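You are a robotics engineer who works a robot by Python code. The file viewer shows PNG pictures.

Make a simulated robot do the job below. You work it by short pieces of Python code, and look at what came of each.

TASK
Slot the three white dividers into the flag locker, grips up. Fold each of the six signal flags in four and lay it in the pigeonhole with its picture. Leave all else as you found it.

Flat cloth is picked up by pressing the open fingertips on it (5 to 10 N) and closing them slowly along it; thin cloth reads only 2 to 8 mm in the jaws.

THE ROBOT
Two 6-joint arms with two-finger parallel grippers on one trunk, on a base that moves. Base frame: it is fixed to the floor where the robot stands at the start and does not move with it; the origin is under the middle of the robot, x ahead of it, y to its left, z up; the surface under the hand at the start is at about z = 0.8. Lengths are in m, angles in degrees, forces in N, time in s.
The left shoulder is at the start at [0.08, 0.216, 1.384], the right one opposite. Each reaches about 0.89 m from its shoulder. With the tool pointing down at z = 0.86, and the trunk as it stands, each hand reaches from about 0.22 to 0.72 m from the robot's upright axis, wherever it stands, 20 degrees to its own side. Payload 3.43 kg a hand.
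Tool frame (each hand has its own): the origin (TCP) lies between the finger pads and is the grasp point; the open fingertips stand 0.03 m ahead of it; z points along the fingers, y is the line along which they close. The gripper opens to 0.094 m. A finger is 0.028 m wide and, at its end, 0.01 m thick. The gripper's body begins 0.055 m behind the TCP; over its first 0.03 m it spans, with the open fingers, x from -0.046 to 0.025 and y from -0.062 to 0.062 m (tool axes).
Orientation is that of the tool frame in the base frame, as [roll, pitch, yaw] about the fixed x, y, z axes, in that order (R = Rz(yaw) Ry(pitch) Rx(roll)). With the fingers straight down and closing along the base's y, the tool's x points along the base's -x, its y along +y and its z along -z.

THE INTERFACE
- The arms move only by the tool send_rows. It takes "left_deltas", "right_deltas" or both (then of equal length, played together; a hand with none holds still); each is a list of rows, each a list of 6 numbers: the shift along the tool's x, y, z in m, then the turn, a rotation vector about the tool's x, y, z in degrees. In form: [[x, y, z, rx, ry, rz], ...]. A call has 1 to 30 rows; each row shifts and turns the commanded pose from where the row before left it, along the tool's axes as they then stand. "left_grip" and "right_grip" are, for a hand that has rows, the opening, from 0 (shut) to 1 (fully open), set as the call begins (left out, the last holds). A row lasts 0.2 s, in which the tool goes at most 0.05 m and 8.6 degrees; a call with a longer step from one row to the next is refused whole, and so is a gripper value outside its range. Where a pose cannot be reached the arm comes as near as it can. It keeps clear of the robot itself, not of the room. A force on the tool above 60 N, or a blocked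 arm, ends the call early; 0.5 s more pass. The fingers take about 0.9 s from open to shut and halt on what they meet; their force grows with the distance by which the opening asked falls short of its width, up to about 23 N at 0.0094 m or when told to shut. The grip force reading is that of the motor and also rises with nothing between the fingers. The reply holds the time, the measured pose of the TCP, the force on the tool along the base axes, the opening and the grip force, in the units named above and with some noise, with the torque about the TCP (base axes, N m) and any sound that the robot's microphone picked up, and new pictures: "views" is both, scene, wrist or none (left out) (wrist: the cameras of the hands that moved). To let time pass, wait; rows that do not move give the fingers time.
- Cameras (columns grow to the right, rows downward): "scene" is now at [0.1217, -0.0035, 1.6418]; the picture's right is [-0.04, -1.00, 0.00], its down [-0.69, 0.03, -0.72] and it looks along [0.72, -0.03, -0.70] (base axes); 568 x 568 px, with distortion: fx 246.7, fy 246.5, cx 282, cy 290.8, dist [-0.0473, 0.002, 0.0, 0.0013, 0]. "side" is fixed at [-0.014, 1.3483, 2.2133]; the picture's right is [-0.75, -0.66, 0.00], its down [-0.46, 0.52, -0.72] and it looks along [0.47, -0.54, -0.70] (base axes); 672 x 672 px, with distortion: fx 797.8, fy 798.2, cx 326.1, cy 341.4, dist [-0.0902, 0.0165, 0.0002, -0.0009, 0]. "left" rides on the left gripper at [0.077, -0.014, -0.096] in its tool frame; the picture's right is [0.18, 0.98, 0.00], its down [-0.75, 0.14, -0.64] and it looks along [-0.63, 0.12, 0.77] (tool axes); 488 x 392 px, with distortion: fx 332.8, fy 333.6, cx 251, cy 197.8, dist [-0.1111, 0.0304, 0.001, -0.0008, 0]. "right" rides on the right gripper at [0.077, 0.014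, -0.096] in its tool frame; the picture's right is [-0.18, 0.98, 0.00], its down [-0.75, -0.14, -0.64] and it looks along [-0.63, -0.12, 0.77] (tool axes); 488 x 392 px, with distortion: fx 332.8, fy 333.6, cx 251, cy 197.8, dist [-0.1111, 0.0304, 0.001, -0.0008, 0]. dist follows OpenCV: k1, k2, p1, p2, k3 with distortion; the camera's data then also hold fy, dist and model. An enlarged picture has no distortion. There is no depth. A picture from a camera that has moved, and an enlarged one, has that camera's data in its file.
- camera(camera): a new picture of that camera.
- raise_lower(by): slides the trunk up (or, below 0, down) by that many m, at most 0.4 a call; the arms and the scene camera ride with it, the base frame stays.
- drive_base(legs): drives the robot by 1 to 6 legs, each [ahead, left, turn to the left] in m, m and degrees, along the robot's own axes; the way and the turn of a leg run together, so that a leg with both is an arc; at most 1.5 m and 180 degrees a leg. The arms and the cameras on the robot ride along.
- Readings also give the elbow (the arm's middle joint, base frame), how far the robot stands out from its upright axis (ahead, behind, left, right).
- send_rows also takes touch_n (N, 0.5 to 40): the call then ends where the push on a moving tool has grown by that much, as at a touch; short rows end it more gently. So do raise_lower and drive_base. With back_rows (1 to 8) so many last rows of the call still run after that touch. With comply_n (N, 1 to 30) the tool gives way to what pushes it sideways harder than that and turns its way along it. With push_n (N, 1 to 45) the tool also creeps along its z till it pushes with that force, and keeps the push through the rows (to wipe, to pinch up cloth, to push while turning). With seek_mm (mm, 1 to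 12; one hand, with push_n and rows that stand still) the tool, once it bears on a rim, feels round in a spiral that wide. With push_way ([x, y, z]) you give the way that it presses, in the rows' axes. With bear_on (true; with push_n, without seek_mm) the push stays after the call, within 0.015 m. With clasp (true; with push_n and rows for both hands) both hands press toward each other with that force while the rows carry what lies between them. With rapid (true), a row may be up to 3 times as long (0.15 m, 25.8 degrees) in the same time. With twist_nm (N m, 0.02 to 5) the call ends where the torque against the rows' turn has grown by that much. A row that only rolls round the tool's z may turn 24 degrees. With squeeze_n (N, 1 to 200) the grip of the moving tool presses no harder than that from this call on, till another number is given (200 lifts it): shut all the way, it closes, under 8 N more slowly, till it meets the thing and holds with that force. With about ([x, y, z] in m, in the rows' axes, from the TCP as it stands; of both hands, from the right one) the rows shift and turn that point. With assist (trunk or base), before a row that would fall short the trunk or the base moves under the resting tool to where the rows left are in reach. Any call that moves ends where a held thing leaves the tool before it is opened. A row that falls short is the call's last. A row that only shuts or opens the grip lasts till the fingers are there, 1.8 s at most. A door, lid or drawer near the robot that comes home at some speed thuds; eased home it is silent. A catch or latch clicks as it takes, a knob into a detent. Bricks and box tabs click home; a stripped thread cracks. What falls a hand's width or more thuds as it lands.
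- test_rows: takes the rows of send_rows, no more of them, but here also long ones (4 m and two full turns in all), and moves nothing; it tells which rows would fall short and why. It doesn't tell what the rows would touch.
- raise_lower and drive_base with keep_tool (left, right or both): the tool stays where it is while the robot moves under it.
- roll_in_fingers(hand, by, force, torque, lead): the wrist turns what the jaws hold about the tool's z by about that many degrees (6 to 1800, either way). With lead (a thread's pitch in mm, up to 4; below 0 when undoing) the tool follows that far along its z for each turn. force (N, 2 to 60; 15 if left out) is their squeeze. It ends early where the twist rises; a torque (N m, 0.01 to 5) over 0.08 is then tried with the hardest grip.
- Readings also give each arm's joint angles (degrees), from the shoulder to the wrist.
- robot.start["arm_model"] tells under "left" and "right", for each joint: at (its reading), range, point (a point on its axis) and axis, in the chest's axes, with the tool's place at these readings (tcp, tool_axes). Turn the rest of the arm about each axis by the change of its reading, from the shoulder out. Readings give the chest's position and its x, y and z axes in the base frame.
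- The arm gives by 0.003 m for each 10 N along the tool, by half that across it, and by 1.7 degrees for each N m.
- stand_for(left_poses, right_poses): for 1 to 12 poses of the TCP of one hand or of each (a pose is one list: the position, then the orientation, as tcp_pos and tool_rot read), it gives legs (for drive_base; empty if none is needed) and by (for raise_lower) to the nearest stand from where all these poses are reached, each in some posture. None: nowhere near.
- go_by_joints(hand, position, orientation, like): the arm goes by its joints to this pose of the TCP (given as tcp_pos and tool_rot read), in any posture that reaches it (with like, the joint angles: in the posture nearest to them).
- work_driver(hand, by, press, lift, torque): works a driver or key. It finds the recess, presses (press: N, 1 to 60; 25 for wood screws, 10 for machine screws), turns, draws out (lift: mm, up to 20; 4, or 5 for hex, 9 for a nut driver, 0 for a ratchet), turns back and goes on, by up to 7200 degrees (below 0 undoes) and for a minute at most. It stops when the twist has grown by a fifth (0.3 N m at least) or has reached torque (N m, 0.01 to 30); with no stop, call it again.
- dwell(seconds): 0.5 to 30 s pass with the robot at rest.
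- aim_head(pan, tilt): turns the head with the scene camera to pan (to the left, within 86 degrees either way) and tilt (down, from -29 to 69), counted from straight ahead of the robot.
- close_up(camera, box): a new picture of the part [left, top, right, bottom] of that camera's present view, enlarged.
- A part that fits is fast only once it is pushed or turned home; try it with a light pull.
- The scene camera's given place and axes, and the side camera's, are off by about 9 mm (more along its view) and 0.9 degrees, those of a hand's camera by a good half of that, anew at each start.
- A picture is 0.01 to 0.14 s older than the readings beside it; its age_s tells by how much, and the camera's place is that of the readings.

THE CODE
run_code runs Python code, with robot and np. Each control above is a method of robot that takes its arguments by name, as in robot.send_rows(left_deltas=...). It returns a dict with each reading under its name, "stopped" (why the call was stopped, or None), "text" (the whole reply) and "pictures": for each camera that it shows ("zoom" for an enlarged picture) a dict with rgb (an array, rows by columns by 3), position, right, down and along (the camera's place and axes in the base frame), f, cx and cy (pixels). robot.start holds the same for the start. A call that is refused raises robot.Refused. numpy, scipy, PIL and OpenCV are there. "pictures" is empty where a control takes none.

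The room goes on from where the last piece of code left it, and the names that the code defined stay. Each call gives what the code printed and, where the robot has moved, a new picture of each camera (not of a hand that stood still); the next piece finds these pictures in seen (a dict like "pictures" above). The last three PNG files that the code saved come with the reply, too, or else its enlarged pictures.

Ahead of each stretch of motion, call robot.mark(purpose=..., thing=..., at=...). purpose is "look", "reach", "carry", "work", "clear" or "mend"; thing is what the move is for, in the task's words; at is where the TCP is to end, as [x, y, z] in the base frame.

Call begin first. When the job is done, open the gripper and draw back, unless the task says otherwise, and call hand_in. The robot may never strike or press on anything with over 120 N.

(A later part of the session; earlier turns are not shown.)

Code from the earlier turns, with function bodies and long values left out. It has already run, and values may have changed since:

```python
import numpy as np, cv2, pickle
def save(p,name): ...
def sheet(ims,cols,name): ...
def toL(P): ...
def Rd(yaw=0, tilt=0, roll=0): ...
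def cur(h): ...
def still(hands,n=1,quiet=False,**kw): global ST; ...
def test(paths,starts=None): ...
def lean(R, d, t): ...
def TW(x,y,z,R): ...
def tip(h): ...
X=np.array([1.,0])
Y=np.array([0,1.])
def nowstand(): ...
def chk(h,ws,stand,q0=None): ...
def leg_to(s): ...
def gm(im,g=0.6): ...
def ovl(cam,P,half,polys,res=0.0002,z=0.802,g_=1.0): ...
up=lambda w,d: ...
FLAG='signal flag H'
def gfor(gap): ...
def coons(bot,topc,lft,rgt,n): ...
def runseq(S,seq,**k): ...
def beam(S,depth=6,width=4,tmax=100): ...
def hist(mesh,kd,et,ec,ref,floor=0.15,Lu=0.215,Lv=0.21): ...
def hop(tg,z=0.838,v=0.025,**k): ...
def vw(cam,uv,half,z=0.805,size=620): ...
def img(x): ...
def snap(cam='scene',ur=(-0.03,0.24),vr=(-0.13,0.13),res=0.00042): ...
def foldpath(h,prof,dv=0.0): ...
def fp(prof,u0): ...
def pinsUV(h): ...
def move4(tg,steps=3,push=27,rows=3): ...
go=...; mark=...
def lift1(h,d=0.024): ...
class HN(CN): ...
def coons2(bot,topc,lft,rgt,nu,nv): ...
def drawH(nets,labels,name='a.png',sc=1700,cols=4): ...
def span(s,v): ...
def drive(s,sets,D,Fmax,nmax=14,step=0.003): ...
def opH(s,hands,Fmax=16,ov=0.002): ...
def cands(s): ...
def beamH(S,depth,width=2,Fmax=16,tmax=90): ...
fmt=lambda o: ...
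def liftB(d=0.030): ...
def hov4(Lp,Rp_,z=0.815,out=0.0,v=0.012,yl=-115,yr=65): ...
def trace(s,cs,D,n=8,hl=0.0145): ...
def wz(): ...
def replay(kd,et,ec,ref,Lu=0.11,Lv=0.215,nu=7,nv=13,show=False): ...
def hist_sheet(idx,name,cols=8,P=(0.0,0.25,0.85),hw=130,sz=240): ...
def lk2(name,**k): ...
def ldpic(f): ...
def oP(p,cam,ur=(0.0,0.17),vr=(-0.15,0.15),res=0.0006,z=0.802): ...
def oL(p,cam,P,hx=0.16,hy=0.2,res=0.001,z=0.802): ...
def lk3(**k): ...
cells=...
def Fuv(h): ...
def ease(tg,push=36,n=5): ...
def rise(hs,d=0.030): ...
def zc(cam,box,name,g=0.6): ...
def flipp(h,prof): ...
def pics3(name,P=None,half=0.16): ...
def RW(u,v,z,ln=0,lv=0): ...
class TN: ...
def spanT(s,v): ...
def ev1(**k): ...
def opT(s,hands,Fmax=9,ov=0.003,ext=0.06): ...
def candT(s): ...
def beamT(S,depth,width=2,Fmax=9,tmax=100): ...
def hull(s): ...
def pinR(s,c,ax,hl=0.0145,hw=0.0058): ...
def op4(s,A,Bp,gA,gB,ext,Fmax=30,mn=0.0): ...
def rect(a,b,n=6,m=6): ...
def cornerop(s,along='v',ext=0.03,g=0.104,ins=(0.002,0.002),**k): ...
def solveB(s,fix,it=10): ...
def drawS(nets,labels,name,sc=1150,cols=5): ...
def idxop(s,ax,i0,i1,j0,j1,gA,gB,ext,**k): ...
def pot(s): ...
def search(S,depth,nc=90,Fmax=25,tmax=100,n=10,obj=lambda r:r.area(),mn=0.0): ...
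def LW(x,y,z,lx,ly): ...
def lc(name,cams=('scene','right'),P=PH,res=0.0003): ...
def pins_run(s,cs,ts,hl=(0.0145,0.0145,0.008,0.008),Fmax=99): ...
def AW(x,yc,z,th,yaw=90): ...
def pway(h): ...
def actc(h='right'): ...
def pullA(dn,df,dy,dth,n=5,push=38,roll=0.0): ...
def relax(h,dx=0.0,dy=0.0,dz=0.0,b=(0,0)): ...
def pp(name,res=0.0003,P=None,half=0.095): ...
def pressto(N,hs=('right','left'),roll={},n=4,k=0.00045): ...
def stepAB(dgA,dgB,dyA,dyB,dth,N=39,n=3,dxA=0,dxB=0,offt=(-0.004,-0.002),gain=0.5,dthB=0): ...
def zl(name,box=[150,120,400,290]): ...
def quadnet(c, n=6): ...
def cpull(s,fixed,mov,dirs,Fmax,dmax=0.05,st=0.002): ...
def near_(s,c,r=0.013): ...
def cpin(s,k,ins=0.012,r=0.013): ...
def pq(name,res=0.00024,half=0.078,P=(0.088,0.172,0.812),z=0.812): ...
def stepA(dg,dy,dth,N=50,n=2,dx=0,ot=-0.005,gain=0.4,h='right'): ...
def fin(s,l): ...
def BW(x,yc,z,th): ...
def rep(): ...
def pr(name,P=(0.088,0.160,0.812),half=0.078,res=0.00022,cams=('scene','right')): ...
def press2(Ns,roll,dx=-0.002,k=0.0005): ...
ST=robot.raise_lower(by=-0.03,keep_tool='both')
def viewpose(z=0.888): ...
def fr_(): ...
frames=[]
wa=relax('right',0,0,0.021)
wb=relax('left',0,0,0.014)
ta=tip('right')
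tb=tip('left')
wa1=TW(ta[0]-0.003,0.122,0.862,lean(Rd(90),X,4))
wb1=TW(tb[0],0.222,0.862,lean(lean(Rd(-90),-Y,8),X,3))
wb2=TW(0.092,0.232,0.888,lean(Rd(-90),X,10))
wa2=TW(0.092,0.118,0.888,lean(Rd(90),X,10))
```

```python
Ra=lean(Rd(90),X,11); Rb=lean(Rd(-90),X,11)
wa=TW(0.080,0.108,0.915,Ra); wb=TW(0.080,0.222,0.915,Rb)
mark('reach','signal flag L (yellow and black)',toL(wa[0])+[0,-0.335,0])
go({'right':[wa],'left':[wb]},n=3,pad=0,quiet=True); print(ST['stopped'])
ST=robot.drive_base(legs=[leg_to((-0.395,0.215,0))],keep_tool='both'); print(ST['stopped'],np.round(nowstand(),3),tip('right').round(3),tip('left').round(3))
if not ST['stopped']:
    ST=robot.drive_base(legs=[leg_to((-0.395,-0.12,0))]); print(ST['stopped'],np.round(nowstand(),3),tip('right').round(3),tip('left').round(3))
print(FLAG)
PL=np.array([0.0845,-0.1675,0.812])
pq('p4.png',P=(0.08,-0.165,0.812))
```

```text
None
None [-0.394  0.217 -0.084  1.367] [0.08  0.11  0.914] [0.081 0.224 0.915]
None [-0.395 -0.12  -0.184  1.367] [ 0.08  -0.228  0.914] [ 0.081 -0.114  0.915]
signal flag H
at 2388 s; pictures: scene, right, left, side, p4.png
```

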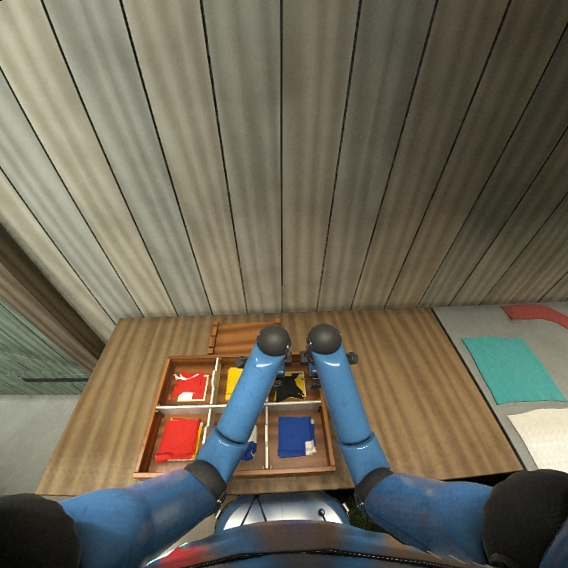

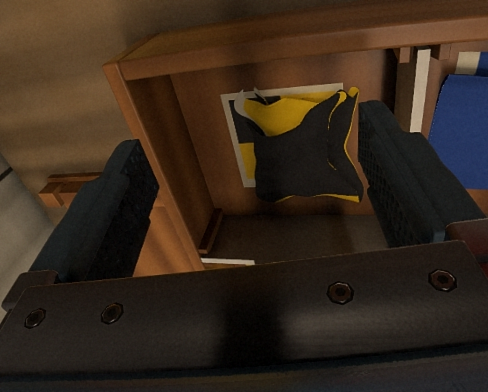

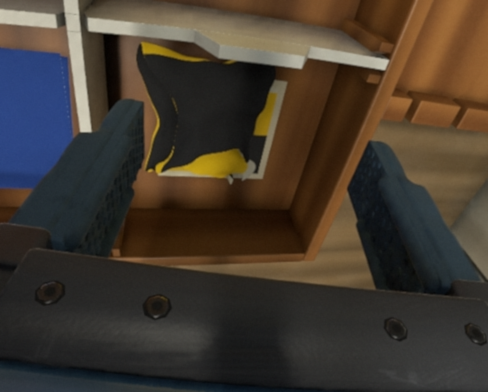

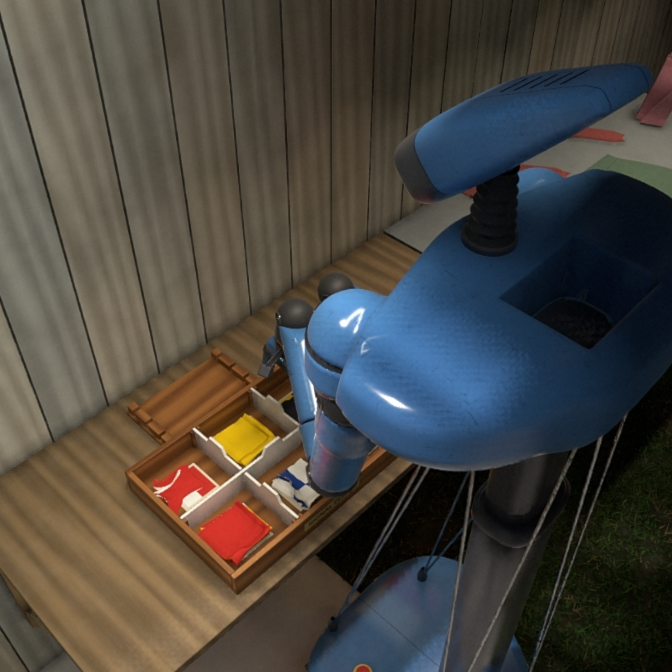

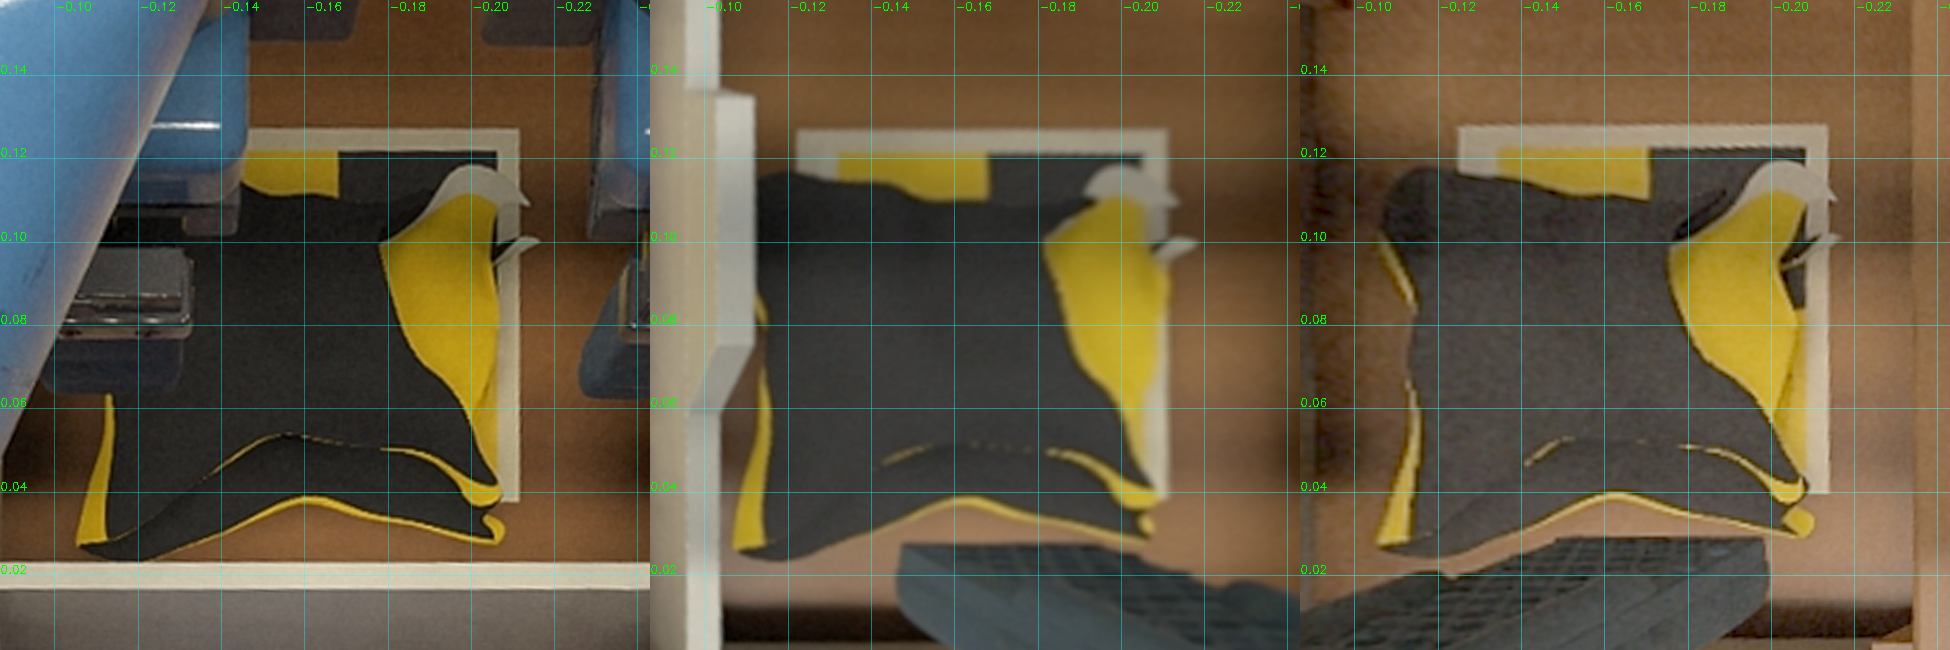

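```python
FLAG='signal flag L'
r=robot.close_up(camera='right',box=[220,70,375,215]); z1=gm(r['pictures']['zoom']['rgb'],0.5)
r=robot.close_up(camera='left',box=[130,40,285,185]); z2=gm(r['pictures']['zoom']['rgb'],0.55)
save(np.hstack([cv2.resize(z,(880,825),interpolation=cv2.INTER_CUBIC) for z in (z1,z2)]),'z2.png')
ims=[]
for k,P in cells.items():
    P=np.array([P[0],P[1],0.812]); im=ovl('side',P,0.088,[],0.00033,z=0.812,g_=0.85); cv2.putText(im,k,(440,500),0,1.2,(255,255,255),2); ims.append(im)
sheet(ims,3,'all.png')
```

```text
at 2388 s; pictures: z2.png, all.png
```

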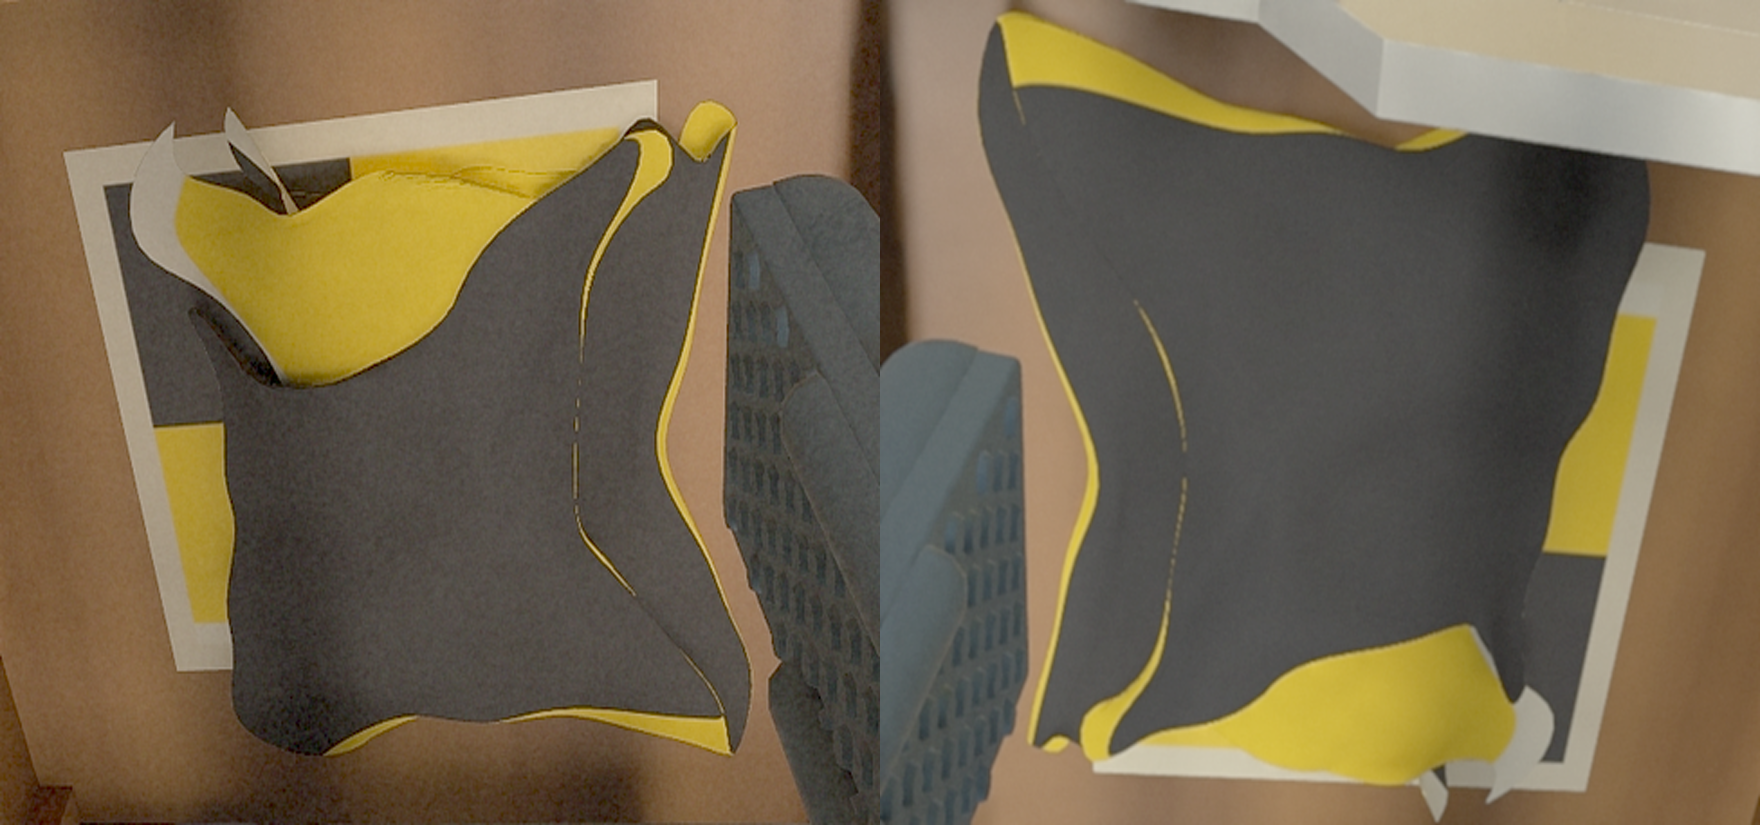

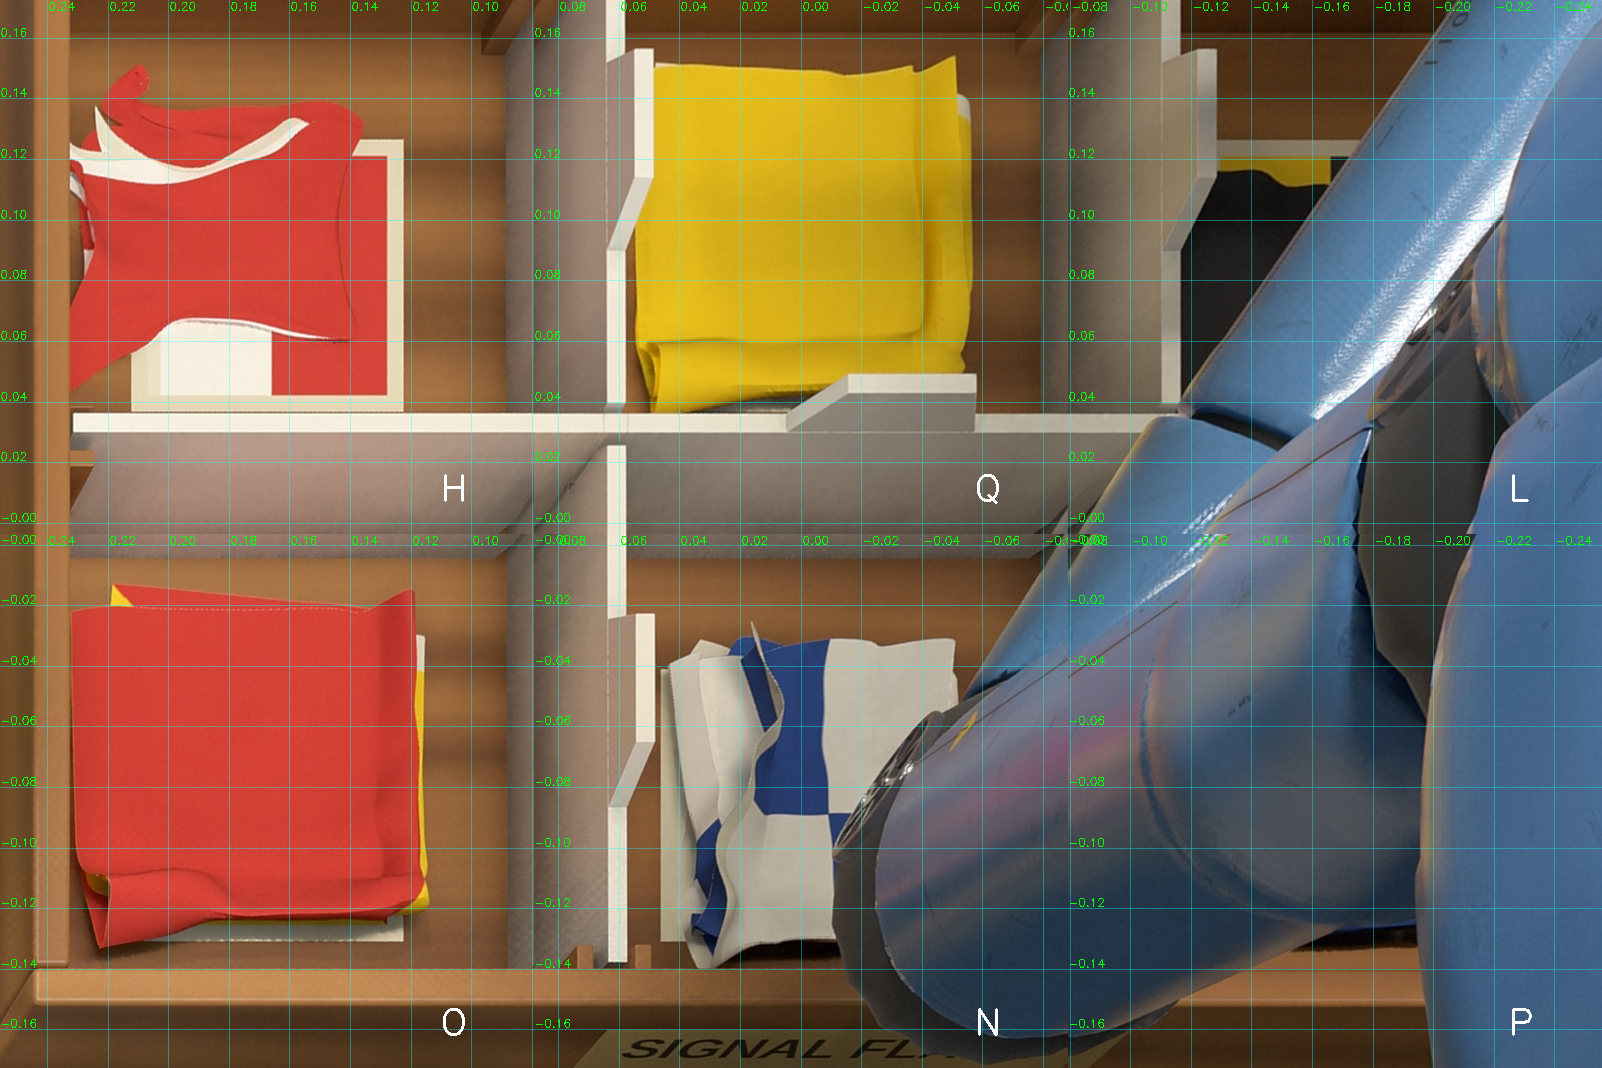

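```python
wa1=TW(0.075,-0.212,0.865,lean(Rd(90),X,3)); wa2=TW(0.0733,-0.1975,0.824,Rd(90))
wb1=BW(0.075,-0.106,0.885,12); wb2=BW(0.072,-0.111,0.845,20)
test({'right':[wa1,wa2],'left':[wb1,wb2]})
mark('reach',FLAG,toL(wa2[0]))
go({'right':[wa1,wa2],'left':[wb1,wb2]},v=0.016,pad=1,quiet=True,left_grip=gfor(0.062),right_grip=gfor(0.0595)); rep()
pr('p4.png',P=(0.075,-0.170,0.812))
```

```text
every row is in reach
 A ([[0.039, -0.1965], [0.1086, -0.1964]], np.float64(0.8241), np.float64(-0.1)) [1.9 0.2 0.7] off -0.5660 tilt 0.40
 B ([[0.0364, -0.1098], [0.108, -0.1098]], np.float64(0.8445), np.float64(20.0)) [ 0.6  0.5 -0.8] off 0.0586 tilt 0.28
at 2391 s; pictures: scene, right, left, side, p4.png
```

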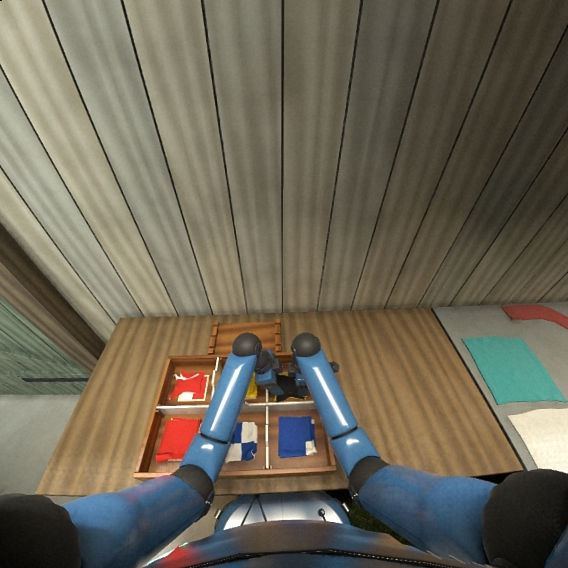

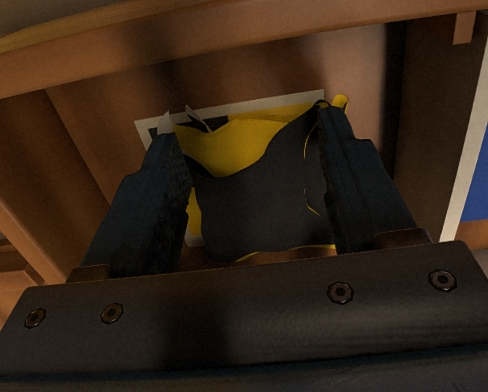

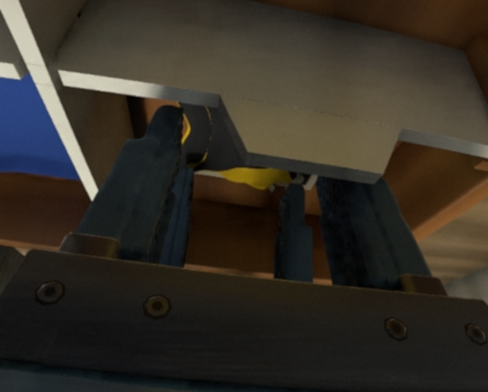

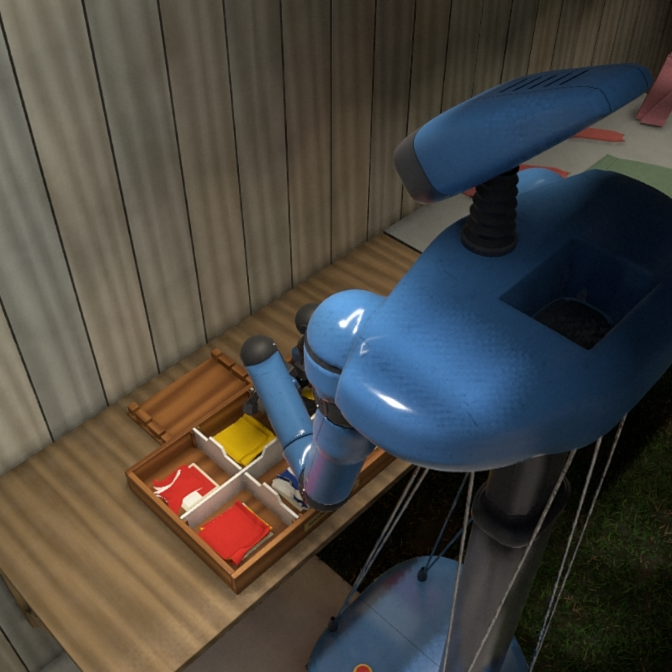

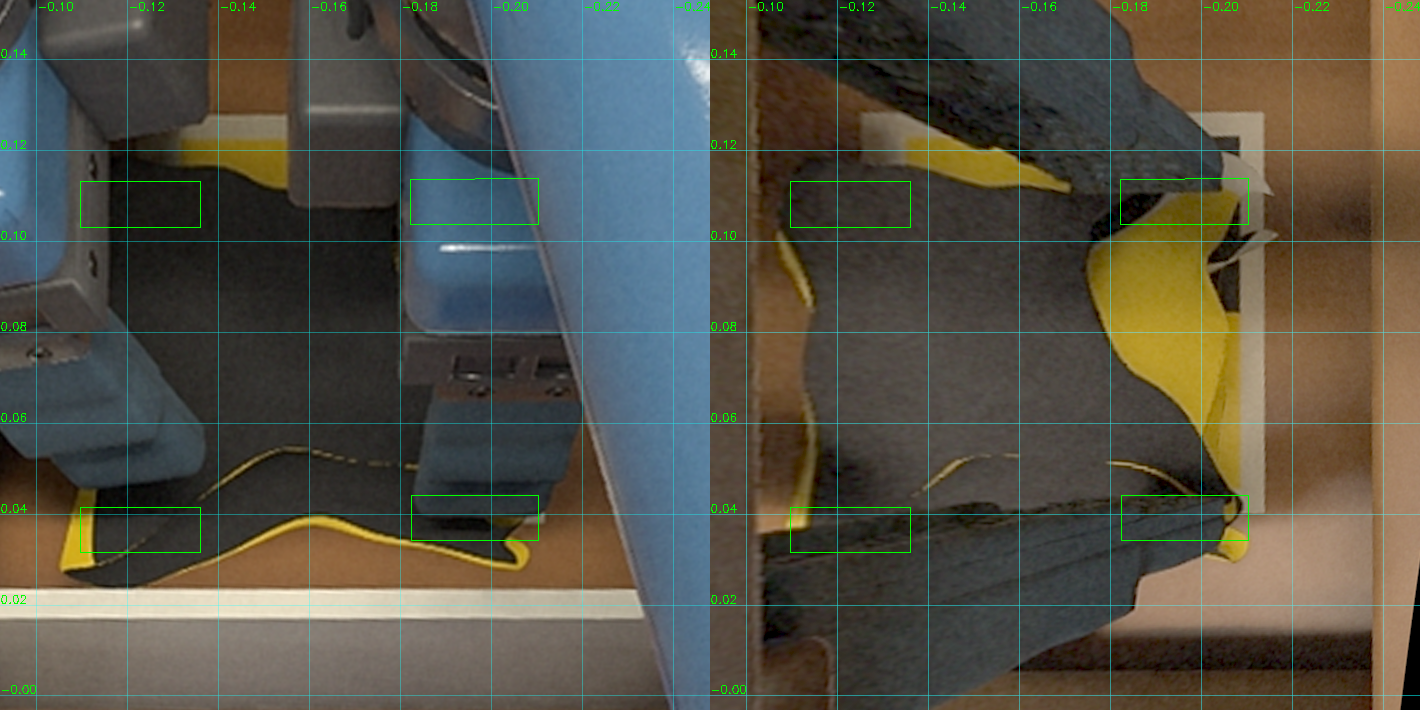

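```python
wa=TW(0.0720,-0.1962,0.8128,Rd(90))
mark('work',FLAG,toL(wa[0])+[0,-0.012,0])
still(['right'],n=2,quiet=True,right_grip=gfor(0.053))
go({'right':[wa]},n=4,pad=1,quiet=True)
pressto(26,hs=('right',),roll={'right':-0.35},k=0.00045)
stepA(0,-0.0165,-0.7,N=24,n=7,dx=0.002,ot=-0.004)
pr('p4.png',P=(0.075,-0.175,0.812))
```

```text
A ([[0.0413, -0.1963], [0.1041, -0.1961]], np.float64(0.8104), np.float64(-0.1)) [-1.5 -3.5 19.7] off -0.0161 tilt -0.40
 B ([[0.0349, -0.1099], [0.1065, -0.1099]], np.float64(0.845), np.float64(19.9)) [ 1.   0.2 -1.4] off 0.0882 tilt 0.38
 A ([[0.0439, -0.2086], [0.1067, -0.2084]], np.float64(0.8103), np.float64(-0.1)) [-0.2  6.5 21.1] off -0.0261 tilt -0.40
 B ([[0.035, -0.1089], [0.1066, -0.109]], np.float64(0.8454), np.float64(20.0)) [ 0.6 -0.3 -2. ] off 0.0289 tilt 0.38
at 2396 s; pictures: scene, right, side, p4.png
```

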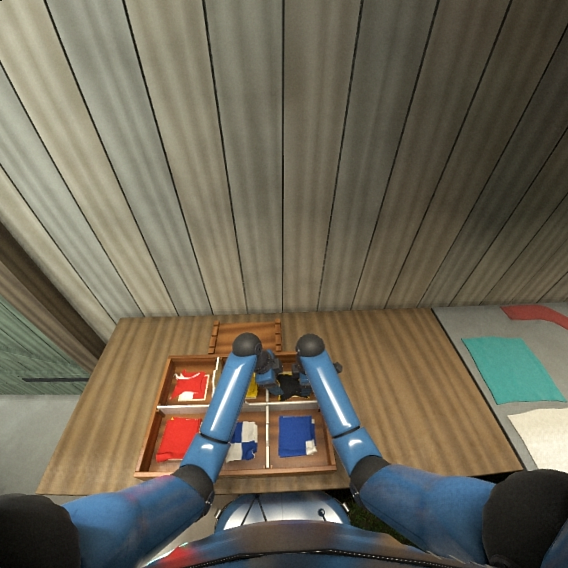

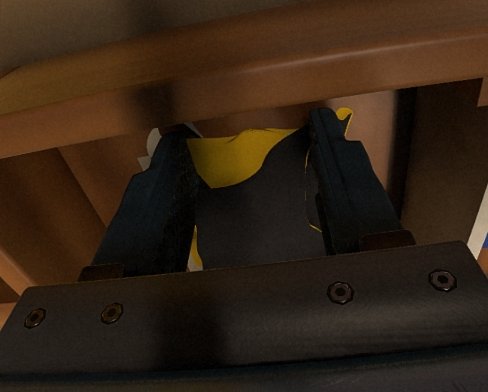

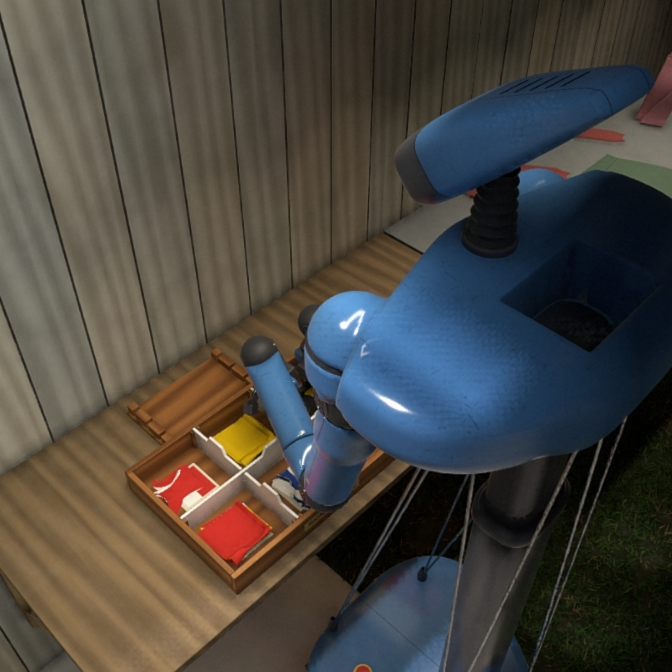

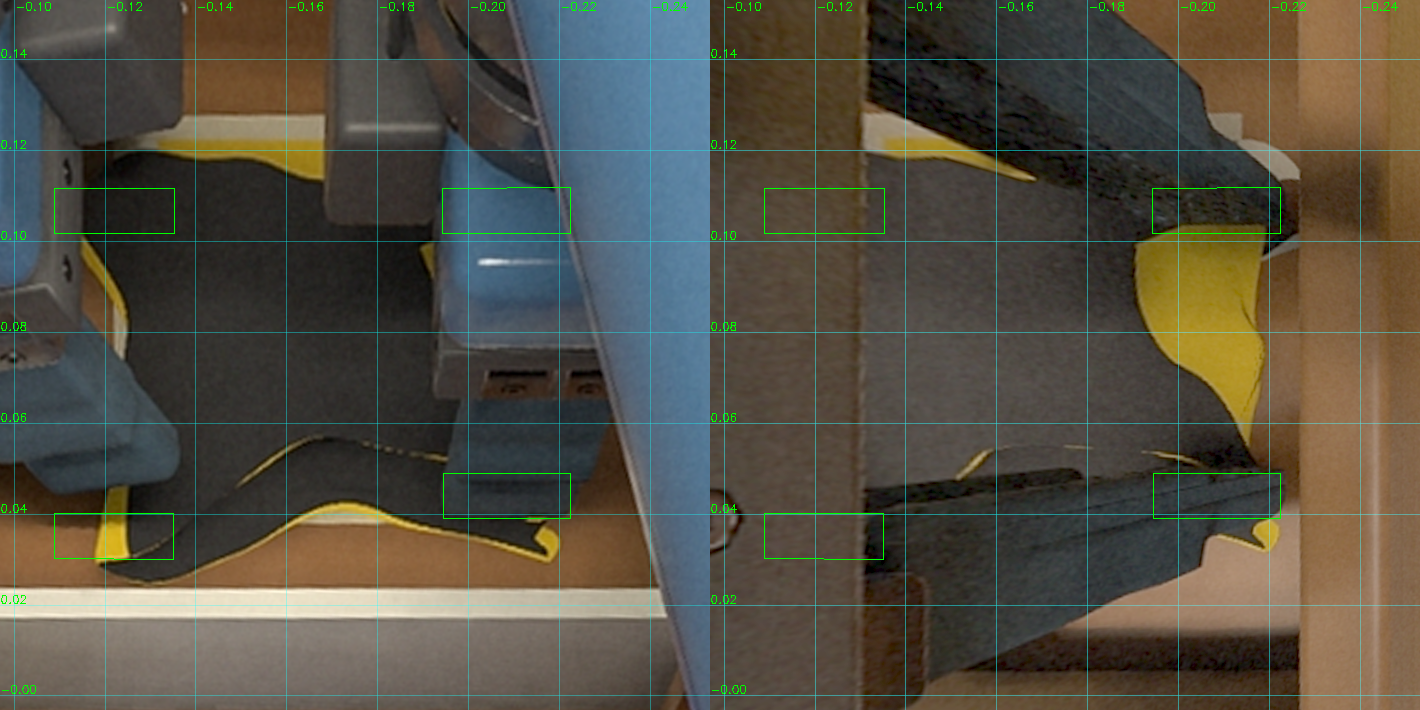

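```python
wb1=BW(0.073,-0.124,0.830,20); wb2=BW(0.0732,-0.1302,0.8185,20.5); wb3=BW(0.0732,-0.1305,0.8128,20.5)
mark('reach',FLAG,toL(wb3[0]))
go({'left':[wb1,wb2,wb3]},n=9,pad=1,quiet=True); rep()
mark('work',FLAG,toL(cur('right')[0])+[0,-0.018,0])
press2({'left':24},{'left':-0.4},dx=0,k=0.00055)
press2({'right':44,'left':31},{'right':-0.8,'left':-0.4},dx=-0.001,k=0.00048)
def fr_(): frames.append(np.vstack(pr(None,P=(0.075,-0.180,0.812),half=0.064,res=0.00026)))
frames=[]; fr_()
stepA(0,-0.012,-1.1,N=44,n=8,ot=-0.005); fr_()
sheet(frames[-2:],2,'p5.png')
```

```text
A ([[0.0439, -0.2087], [0.1067, -0.2085]], np.float64(0.8103), np.float64(-0.1)) [-0.3  6.6 21. ] off -0.0265 tilt -0.40
 B ([[0.0385, -0.1314], [0.1101, -0.1315]], np.float64(0.8127), np.float64(20.6)) [ 1.7  2.1 -0.9] off 0.0399 tilt -0.00
 A ([[0.0434, -0.2092], [0.1056, -0.2092]], np.float64(0.8104), np.float64(-0.2)) [ 2.9  5.2 19. ] off -0.0339 tilt -0.20
 B ([[0.0394, -0.1309], [0.111, -0.1311]], np.float64(0.81), np.float64(20.8)) [-4.   2.2 22.8] off -0.0104 tilt -0.37
 A ([[0.0435, -0.2087], [0.1057, -0.2089]], np.float64(0.8102), np.float64(-0.3)) [-2.2 -1.4 46.2] off -0.0087 tilt -0.30
 B ([[0.0391, -0.1309], [0.1107, -0.131]], np.float64(0.81), np.float64(20.9)) [ 2.6  1.5 26.5] off -0.0116 tilt -0.28
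 A ([[0.0439, -0.2135], [0.1065, -0.2132]], np.float64(0.8102), np.float64(-0.0)) [-1.5 15.1 40.8] off -0.0053 tilt -0.40
 B ([[0.0391, -0.131], [0.1107, -0.131]], np.float64(0.81), np.float64(21.4)) [ 2.  -3.1 25.4] off -0.0123 tilt -0.28
at 2404 s; pictures: scene, right, left, side, p5.png
```

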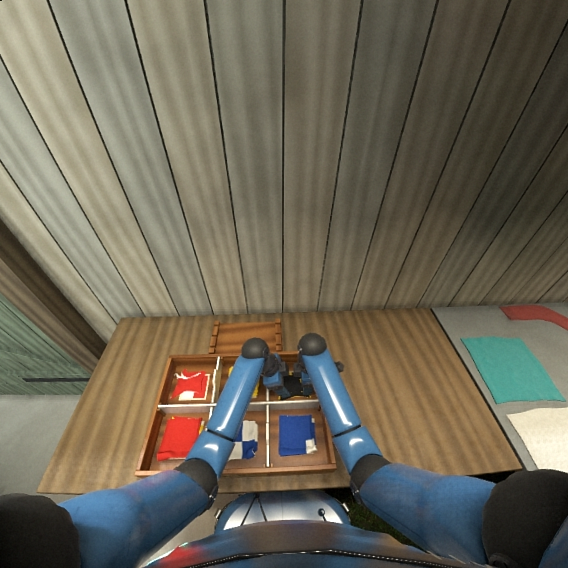

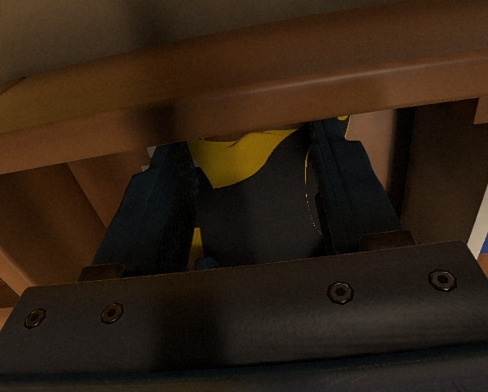

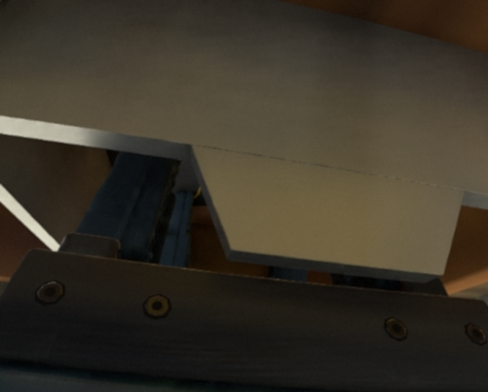

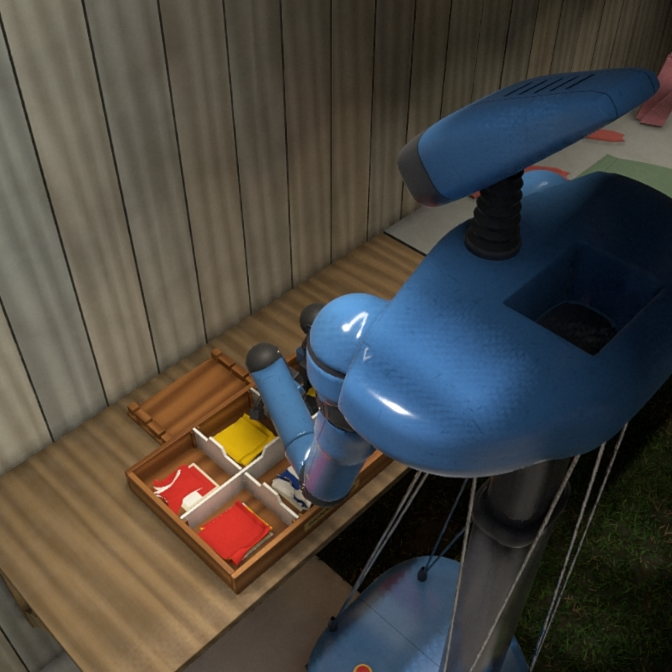

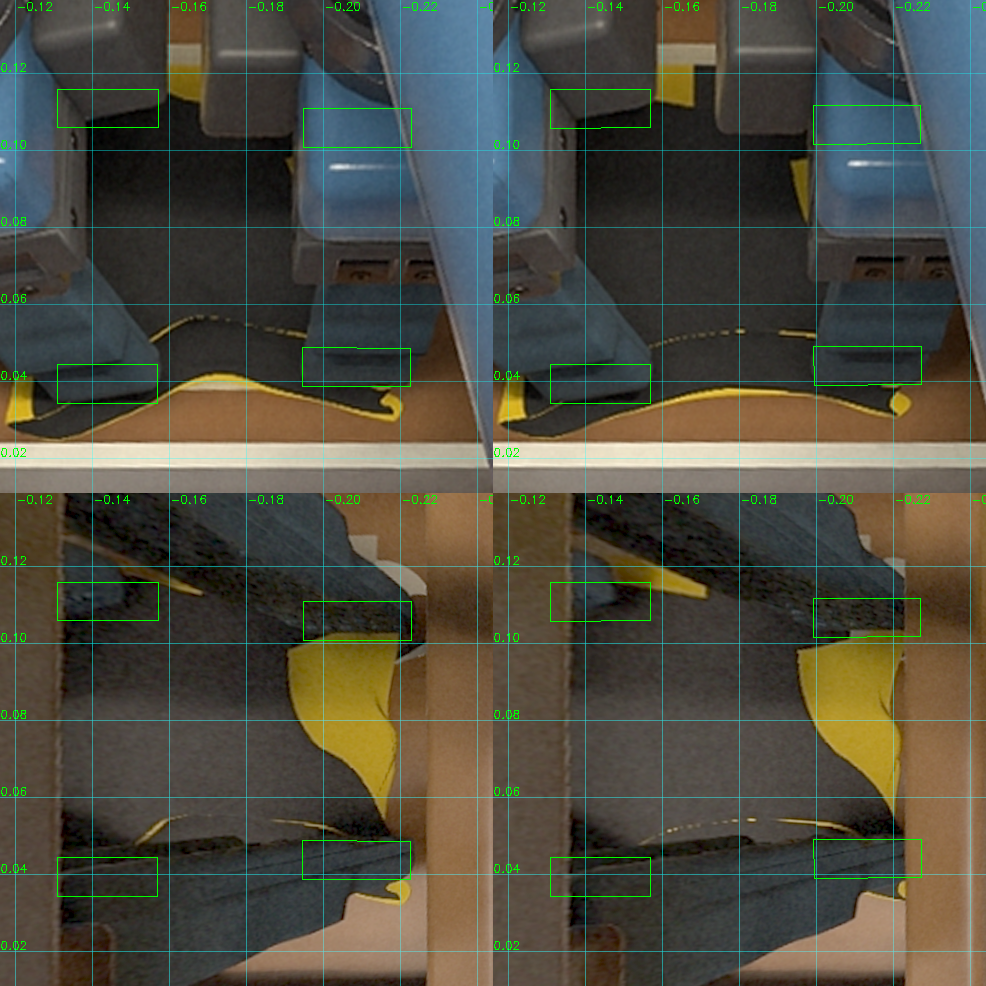

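```python
stepA(0.007,-0.001,0,N=45,n=2,ot=-0.005)
stepA(0.007,-0.001,0,N=45,n=2,ot=-0.005); fr_()
stepA(0,-0.010,-0.5,N=45,n=10,ot=-0.005); fr_()
sheet(frames[-3:],3,'p5.png')
```

```text
A ([[0.043, -0.2158], [0.1106, -0.2156]], np.float64(0.8102), np.float64(-0.1)) [ 2.5 10.1 47.2] off -0.0086 tilt -0.30
 B ([[0.0392, -0.1309], [0.1108, -0.1309]], np.float64(0.81), np.float64(21.3)) [ 2.3 -3.7 26.7] off -0.0139 tilt -0.28
   lag 0.002
 A ([[0.0414, -0.2178], [0.1142, -0.2176]], np.float64(0.8102), np.float64(-0.4)) [ 9.   8.6 43.2] off -0.0254 tilt -0.30
 B ([[0.0393, -0.1309], [0.1109, -0.1309]], np.float64(0.81), np.float64(21.3)) [-0.  -3.3 27.8] off -0.0079 tilt -0.37
   lag 0.0018
 A ([[0.0411, -0.2233], [0.1151, -0.223]], np.float64(0.8102), np.float64(0.1)) [ 2.1 19.6 44.2] off -0.0120 tilt -0.50
 B ([[0.0392, -0.1311], [0.1106, -0.1311]], np.float64(0.81), np.float64(21.5)) [ 1.6 -5.3 25.3] off -0.0109 tilt -0.28
at 2411 s; pictures: scene, right, side, p5.png
```

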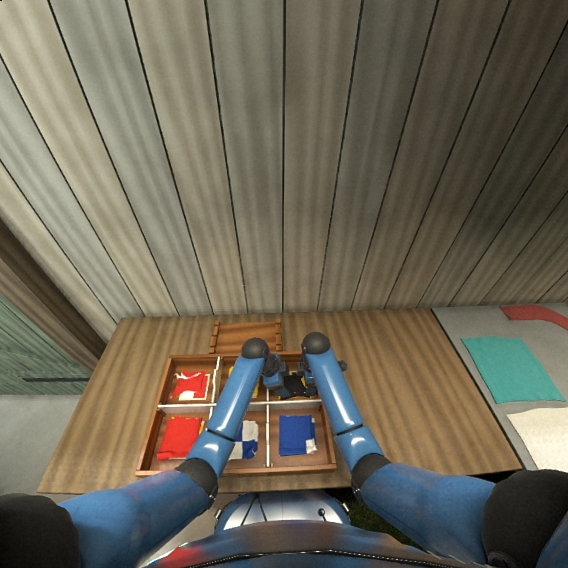

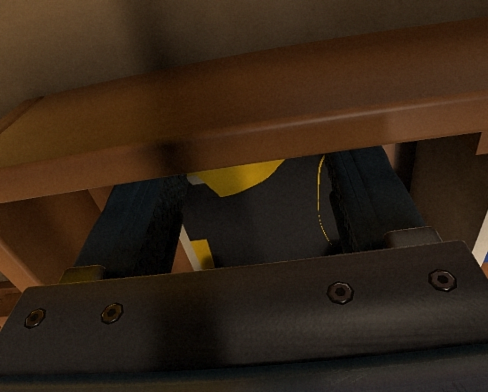

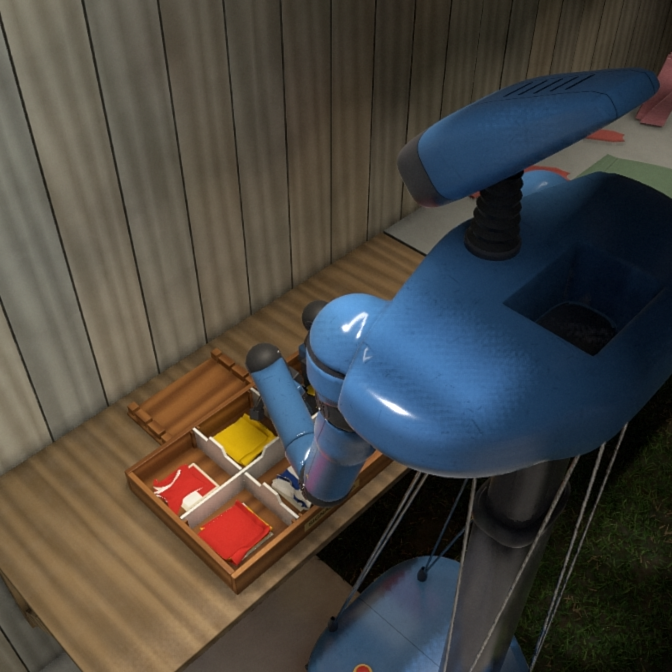

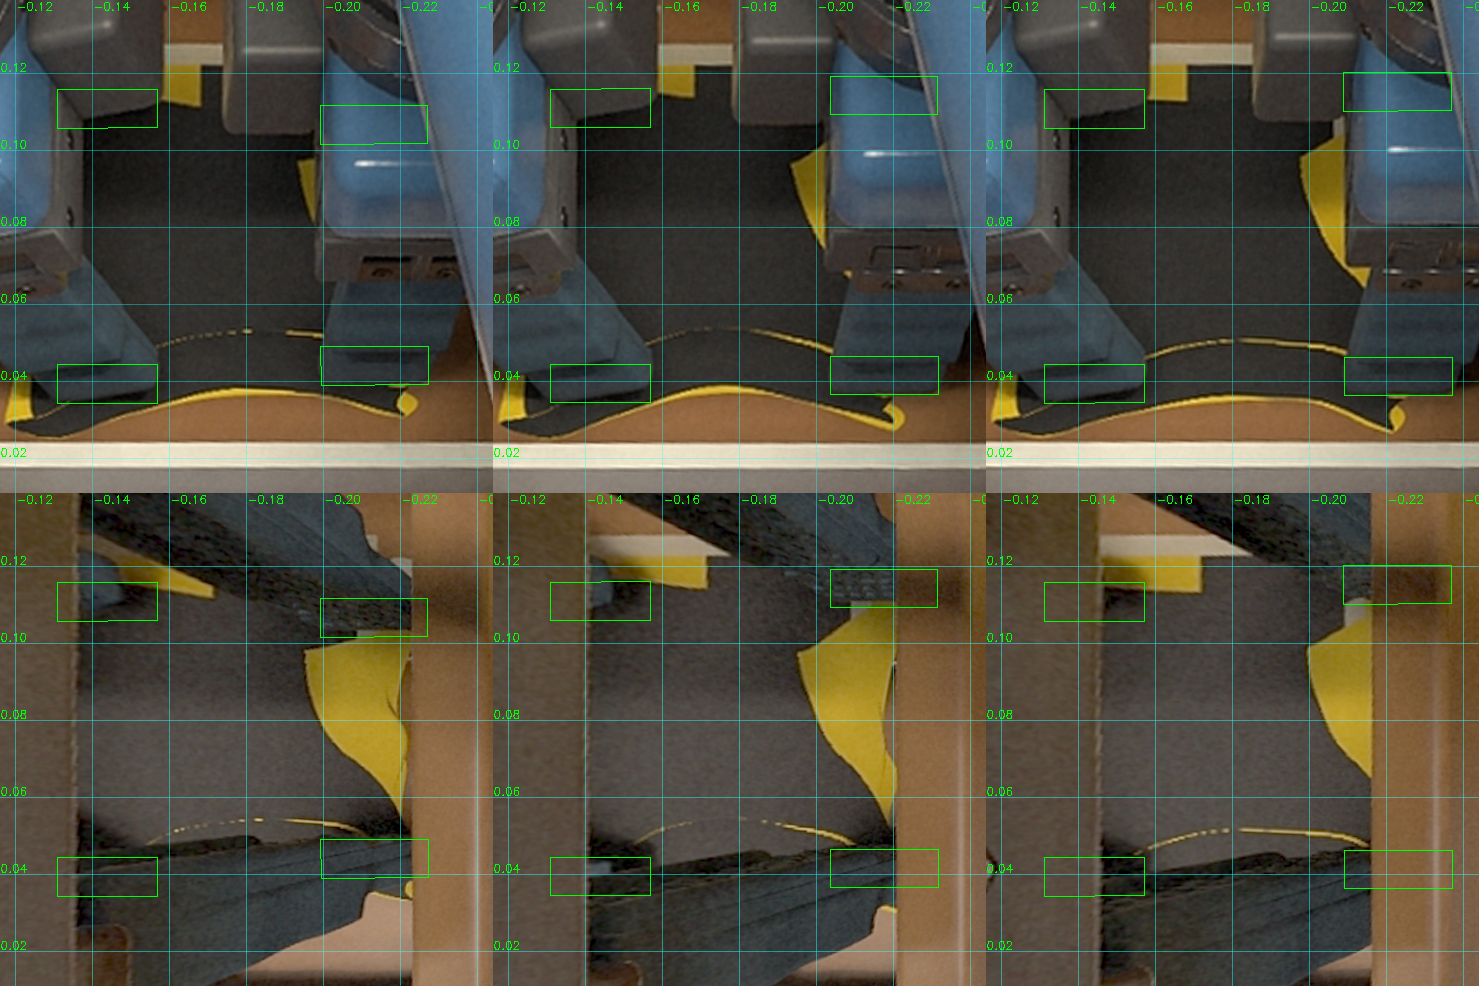

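```python
wa=relax('right',0,0.001,0.005); wa=(wa[0],lean(wa[1],Y,2.0)); wb=relax('left',0,0,0.001)
mark('clear',FLAG,toL(wa[0])+[0,0,0.09])
go({'right':[wa],'left':[wb]},n=5,pad=1,quiet=True); rep()
wa=relax('right',0,0,0.020); wb=relax('left',0,0,0.017)
go({'right':[wa],'left':[wb]},n=12,pad=0,quiet=True); rep()
go({'right':[up(cur('right'),0.012)],'left':[up(cur('left'),0.012)]},n=4,pad=0,quiet=True)
wa1=TW(0.079,-0.225,0.866,lean(Rd(90),X,4)); wb1=TW(0.077,-0.128,0.866,lean(lean(Rd(-90),-Y,10),X,4))
wa2=TW(0.080,-0.229,0.912,Ra); wb2=TW(0.080,-0.114,0.912,Rb)
go({'right':[wa1,wa2],'left':[wb1,wb2]},v=0.018,pad=1,quiet=True,left_grip=1.0,right_grip=1.0); print(ST['stopped'])
pq('p4.png',P=(0.08,-0.170,0.812))
```

```text
A ([[0.0412, -0.2221], [0.1152, -0.2223]], np.float64(0.8102), np.float64(0.2)) [-0.2 -5.5 35.2] off 0.0002 tilt -0.50
 B ([[0.0393, -0.1321], [0.1105, -0.1322]], np.float64(0.81), np.float64(20.7)) [-0.8  3.7 23.8] off -0.0115 tilt -0.37
 A ([[0.0412, -0.225], [0.1158, -0.225]], np.float64(0.8128), np.float64(-0.2)) [ 0.5  0.2 -0.8] off 0.1264 tilt -2.00
 B ([[0.037, -0.1308], [0.1086, -0.1308]], np.float64(0.8124), np.float64(20.6)) [ 0.8  0.6 -2.9] off 0.0707 tilt -1.22
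None
at 2419 s; pictures: scene, right, left, side, p4.png
```

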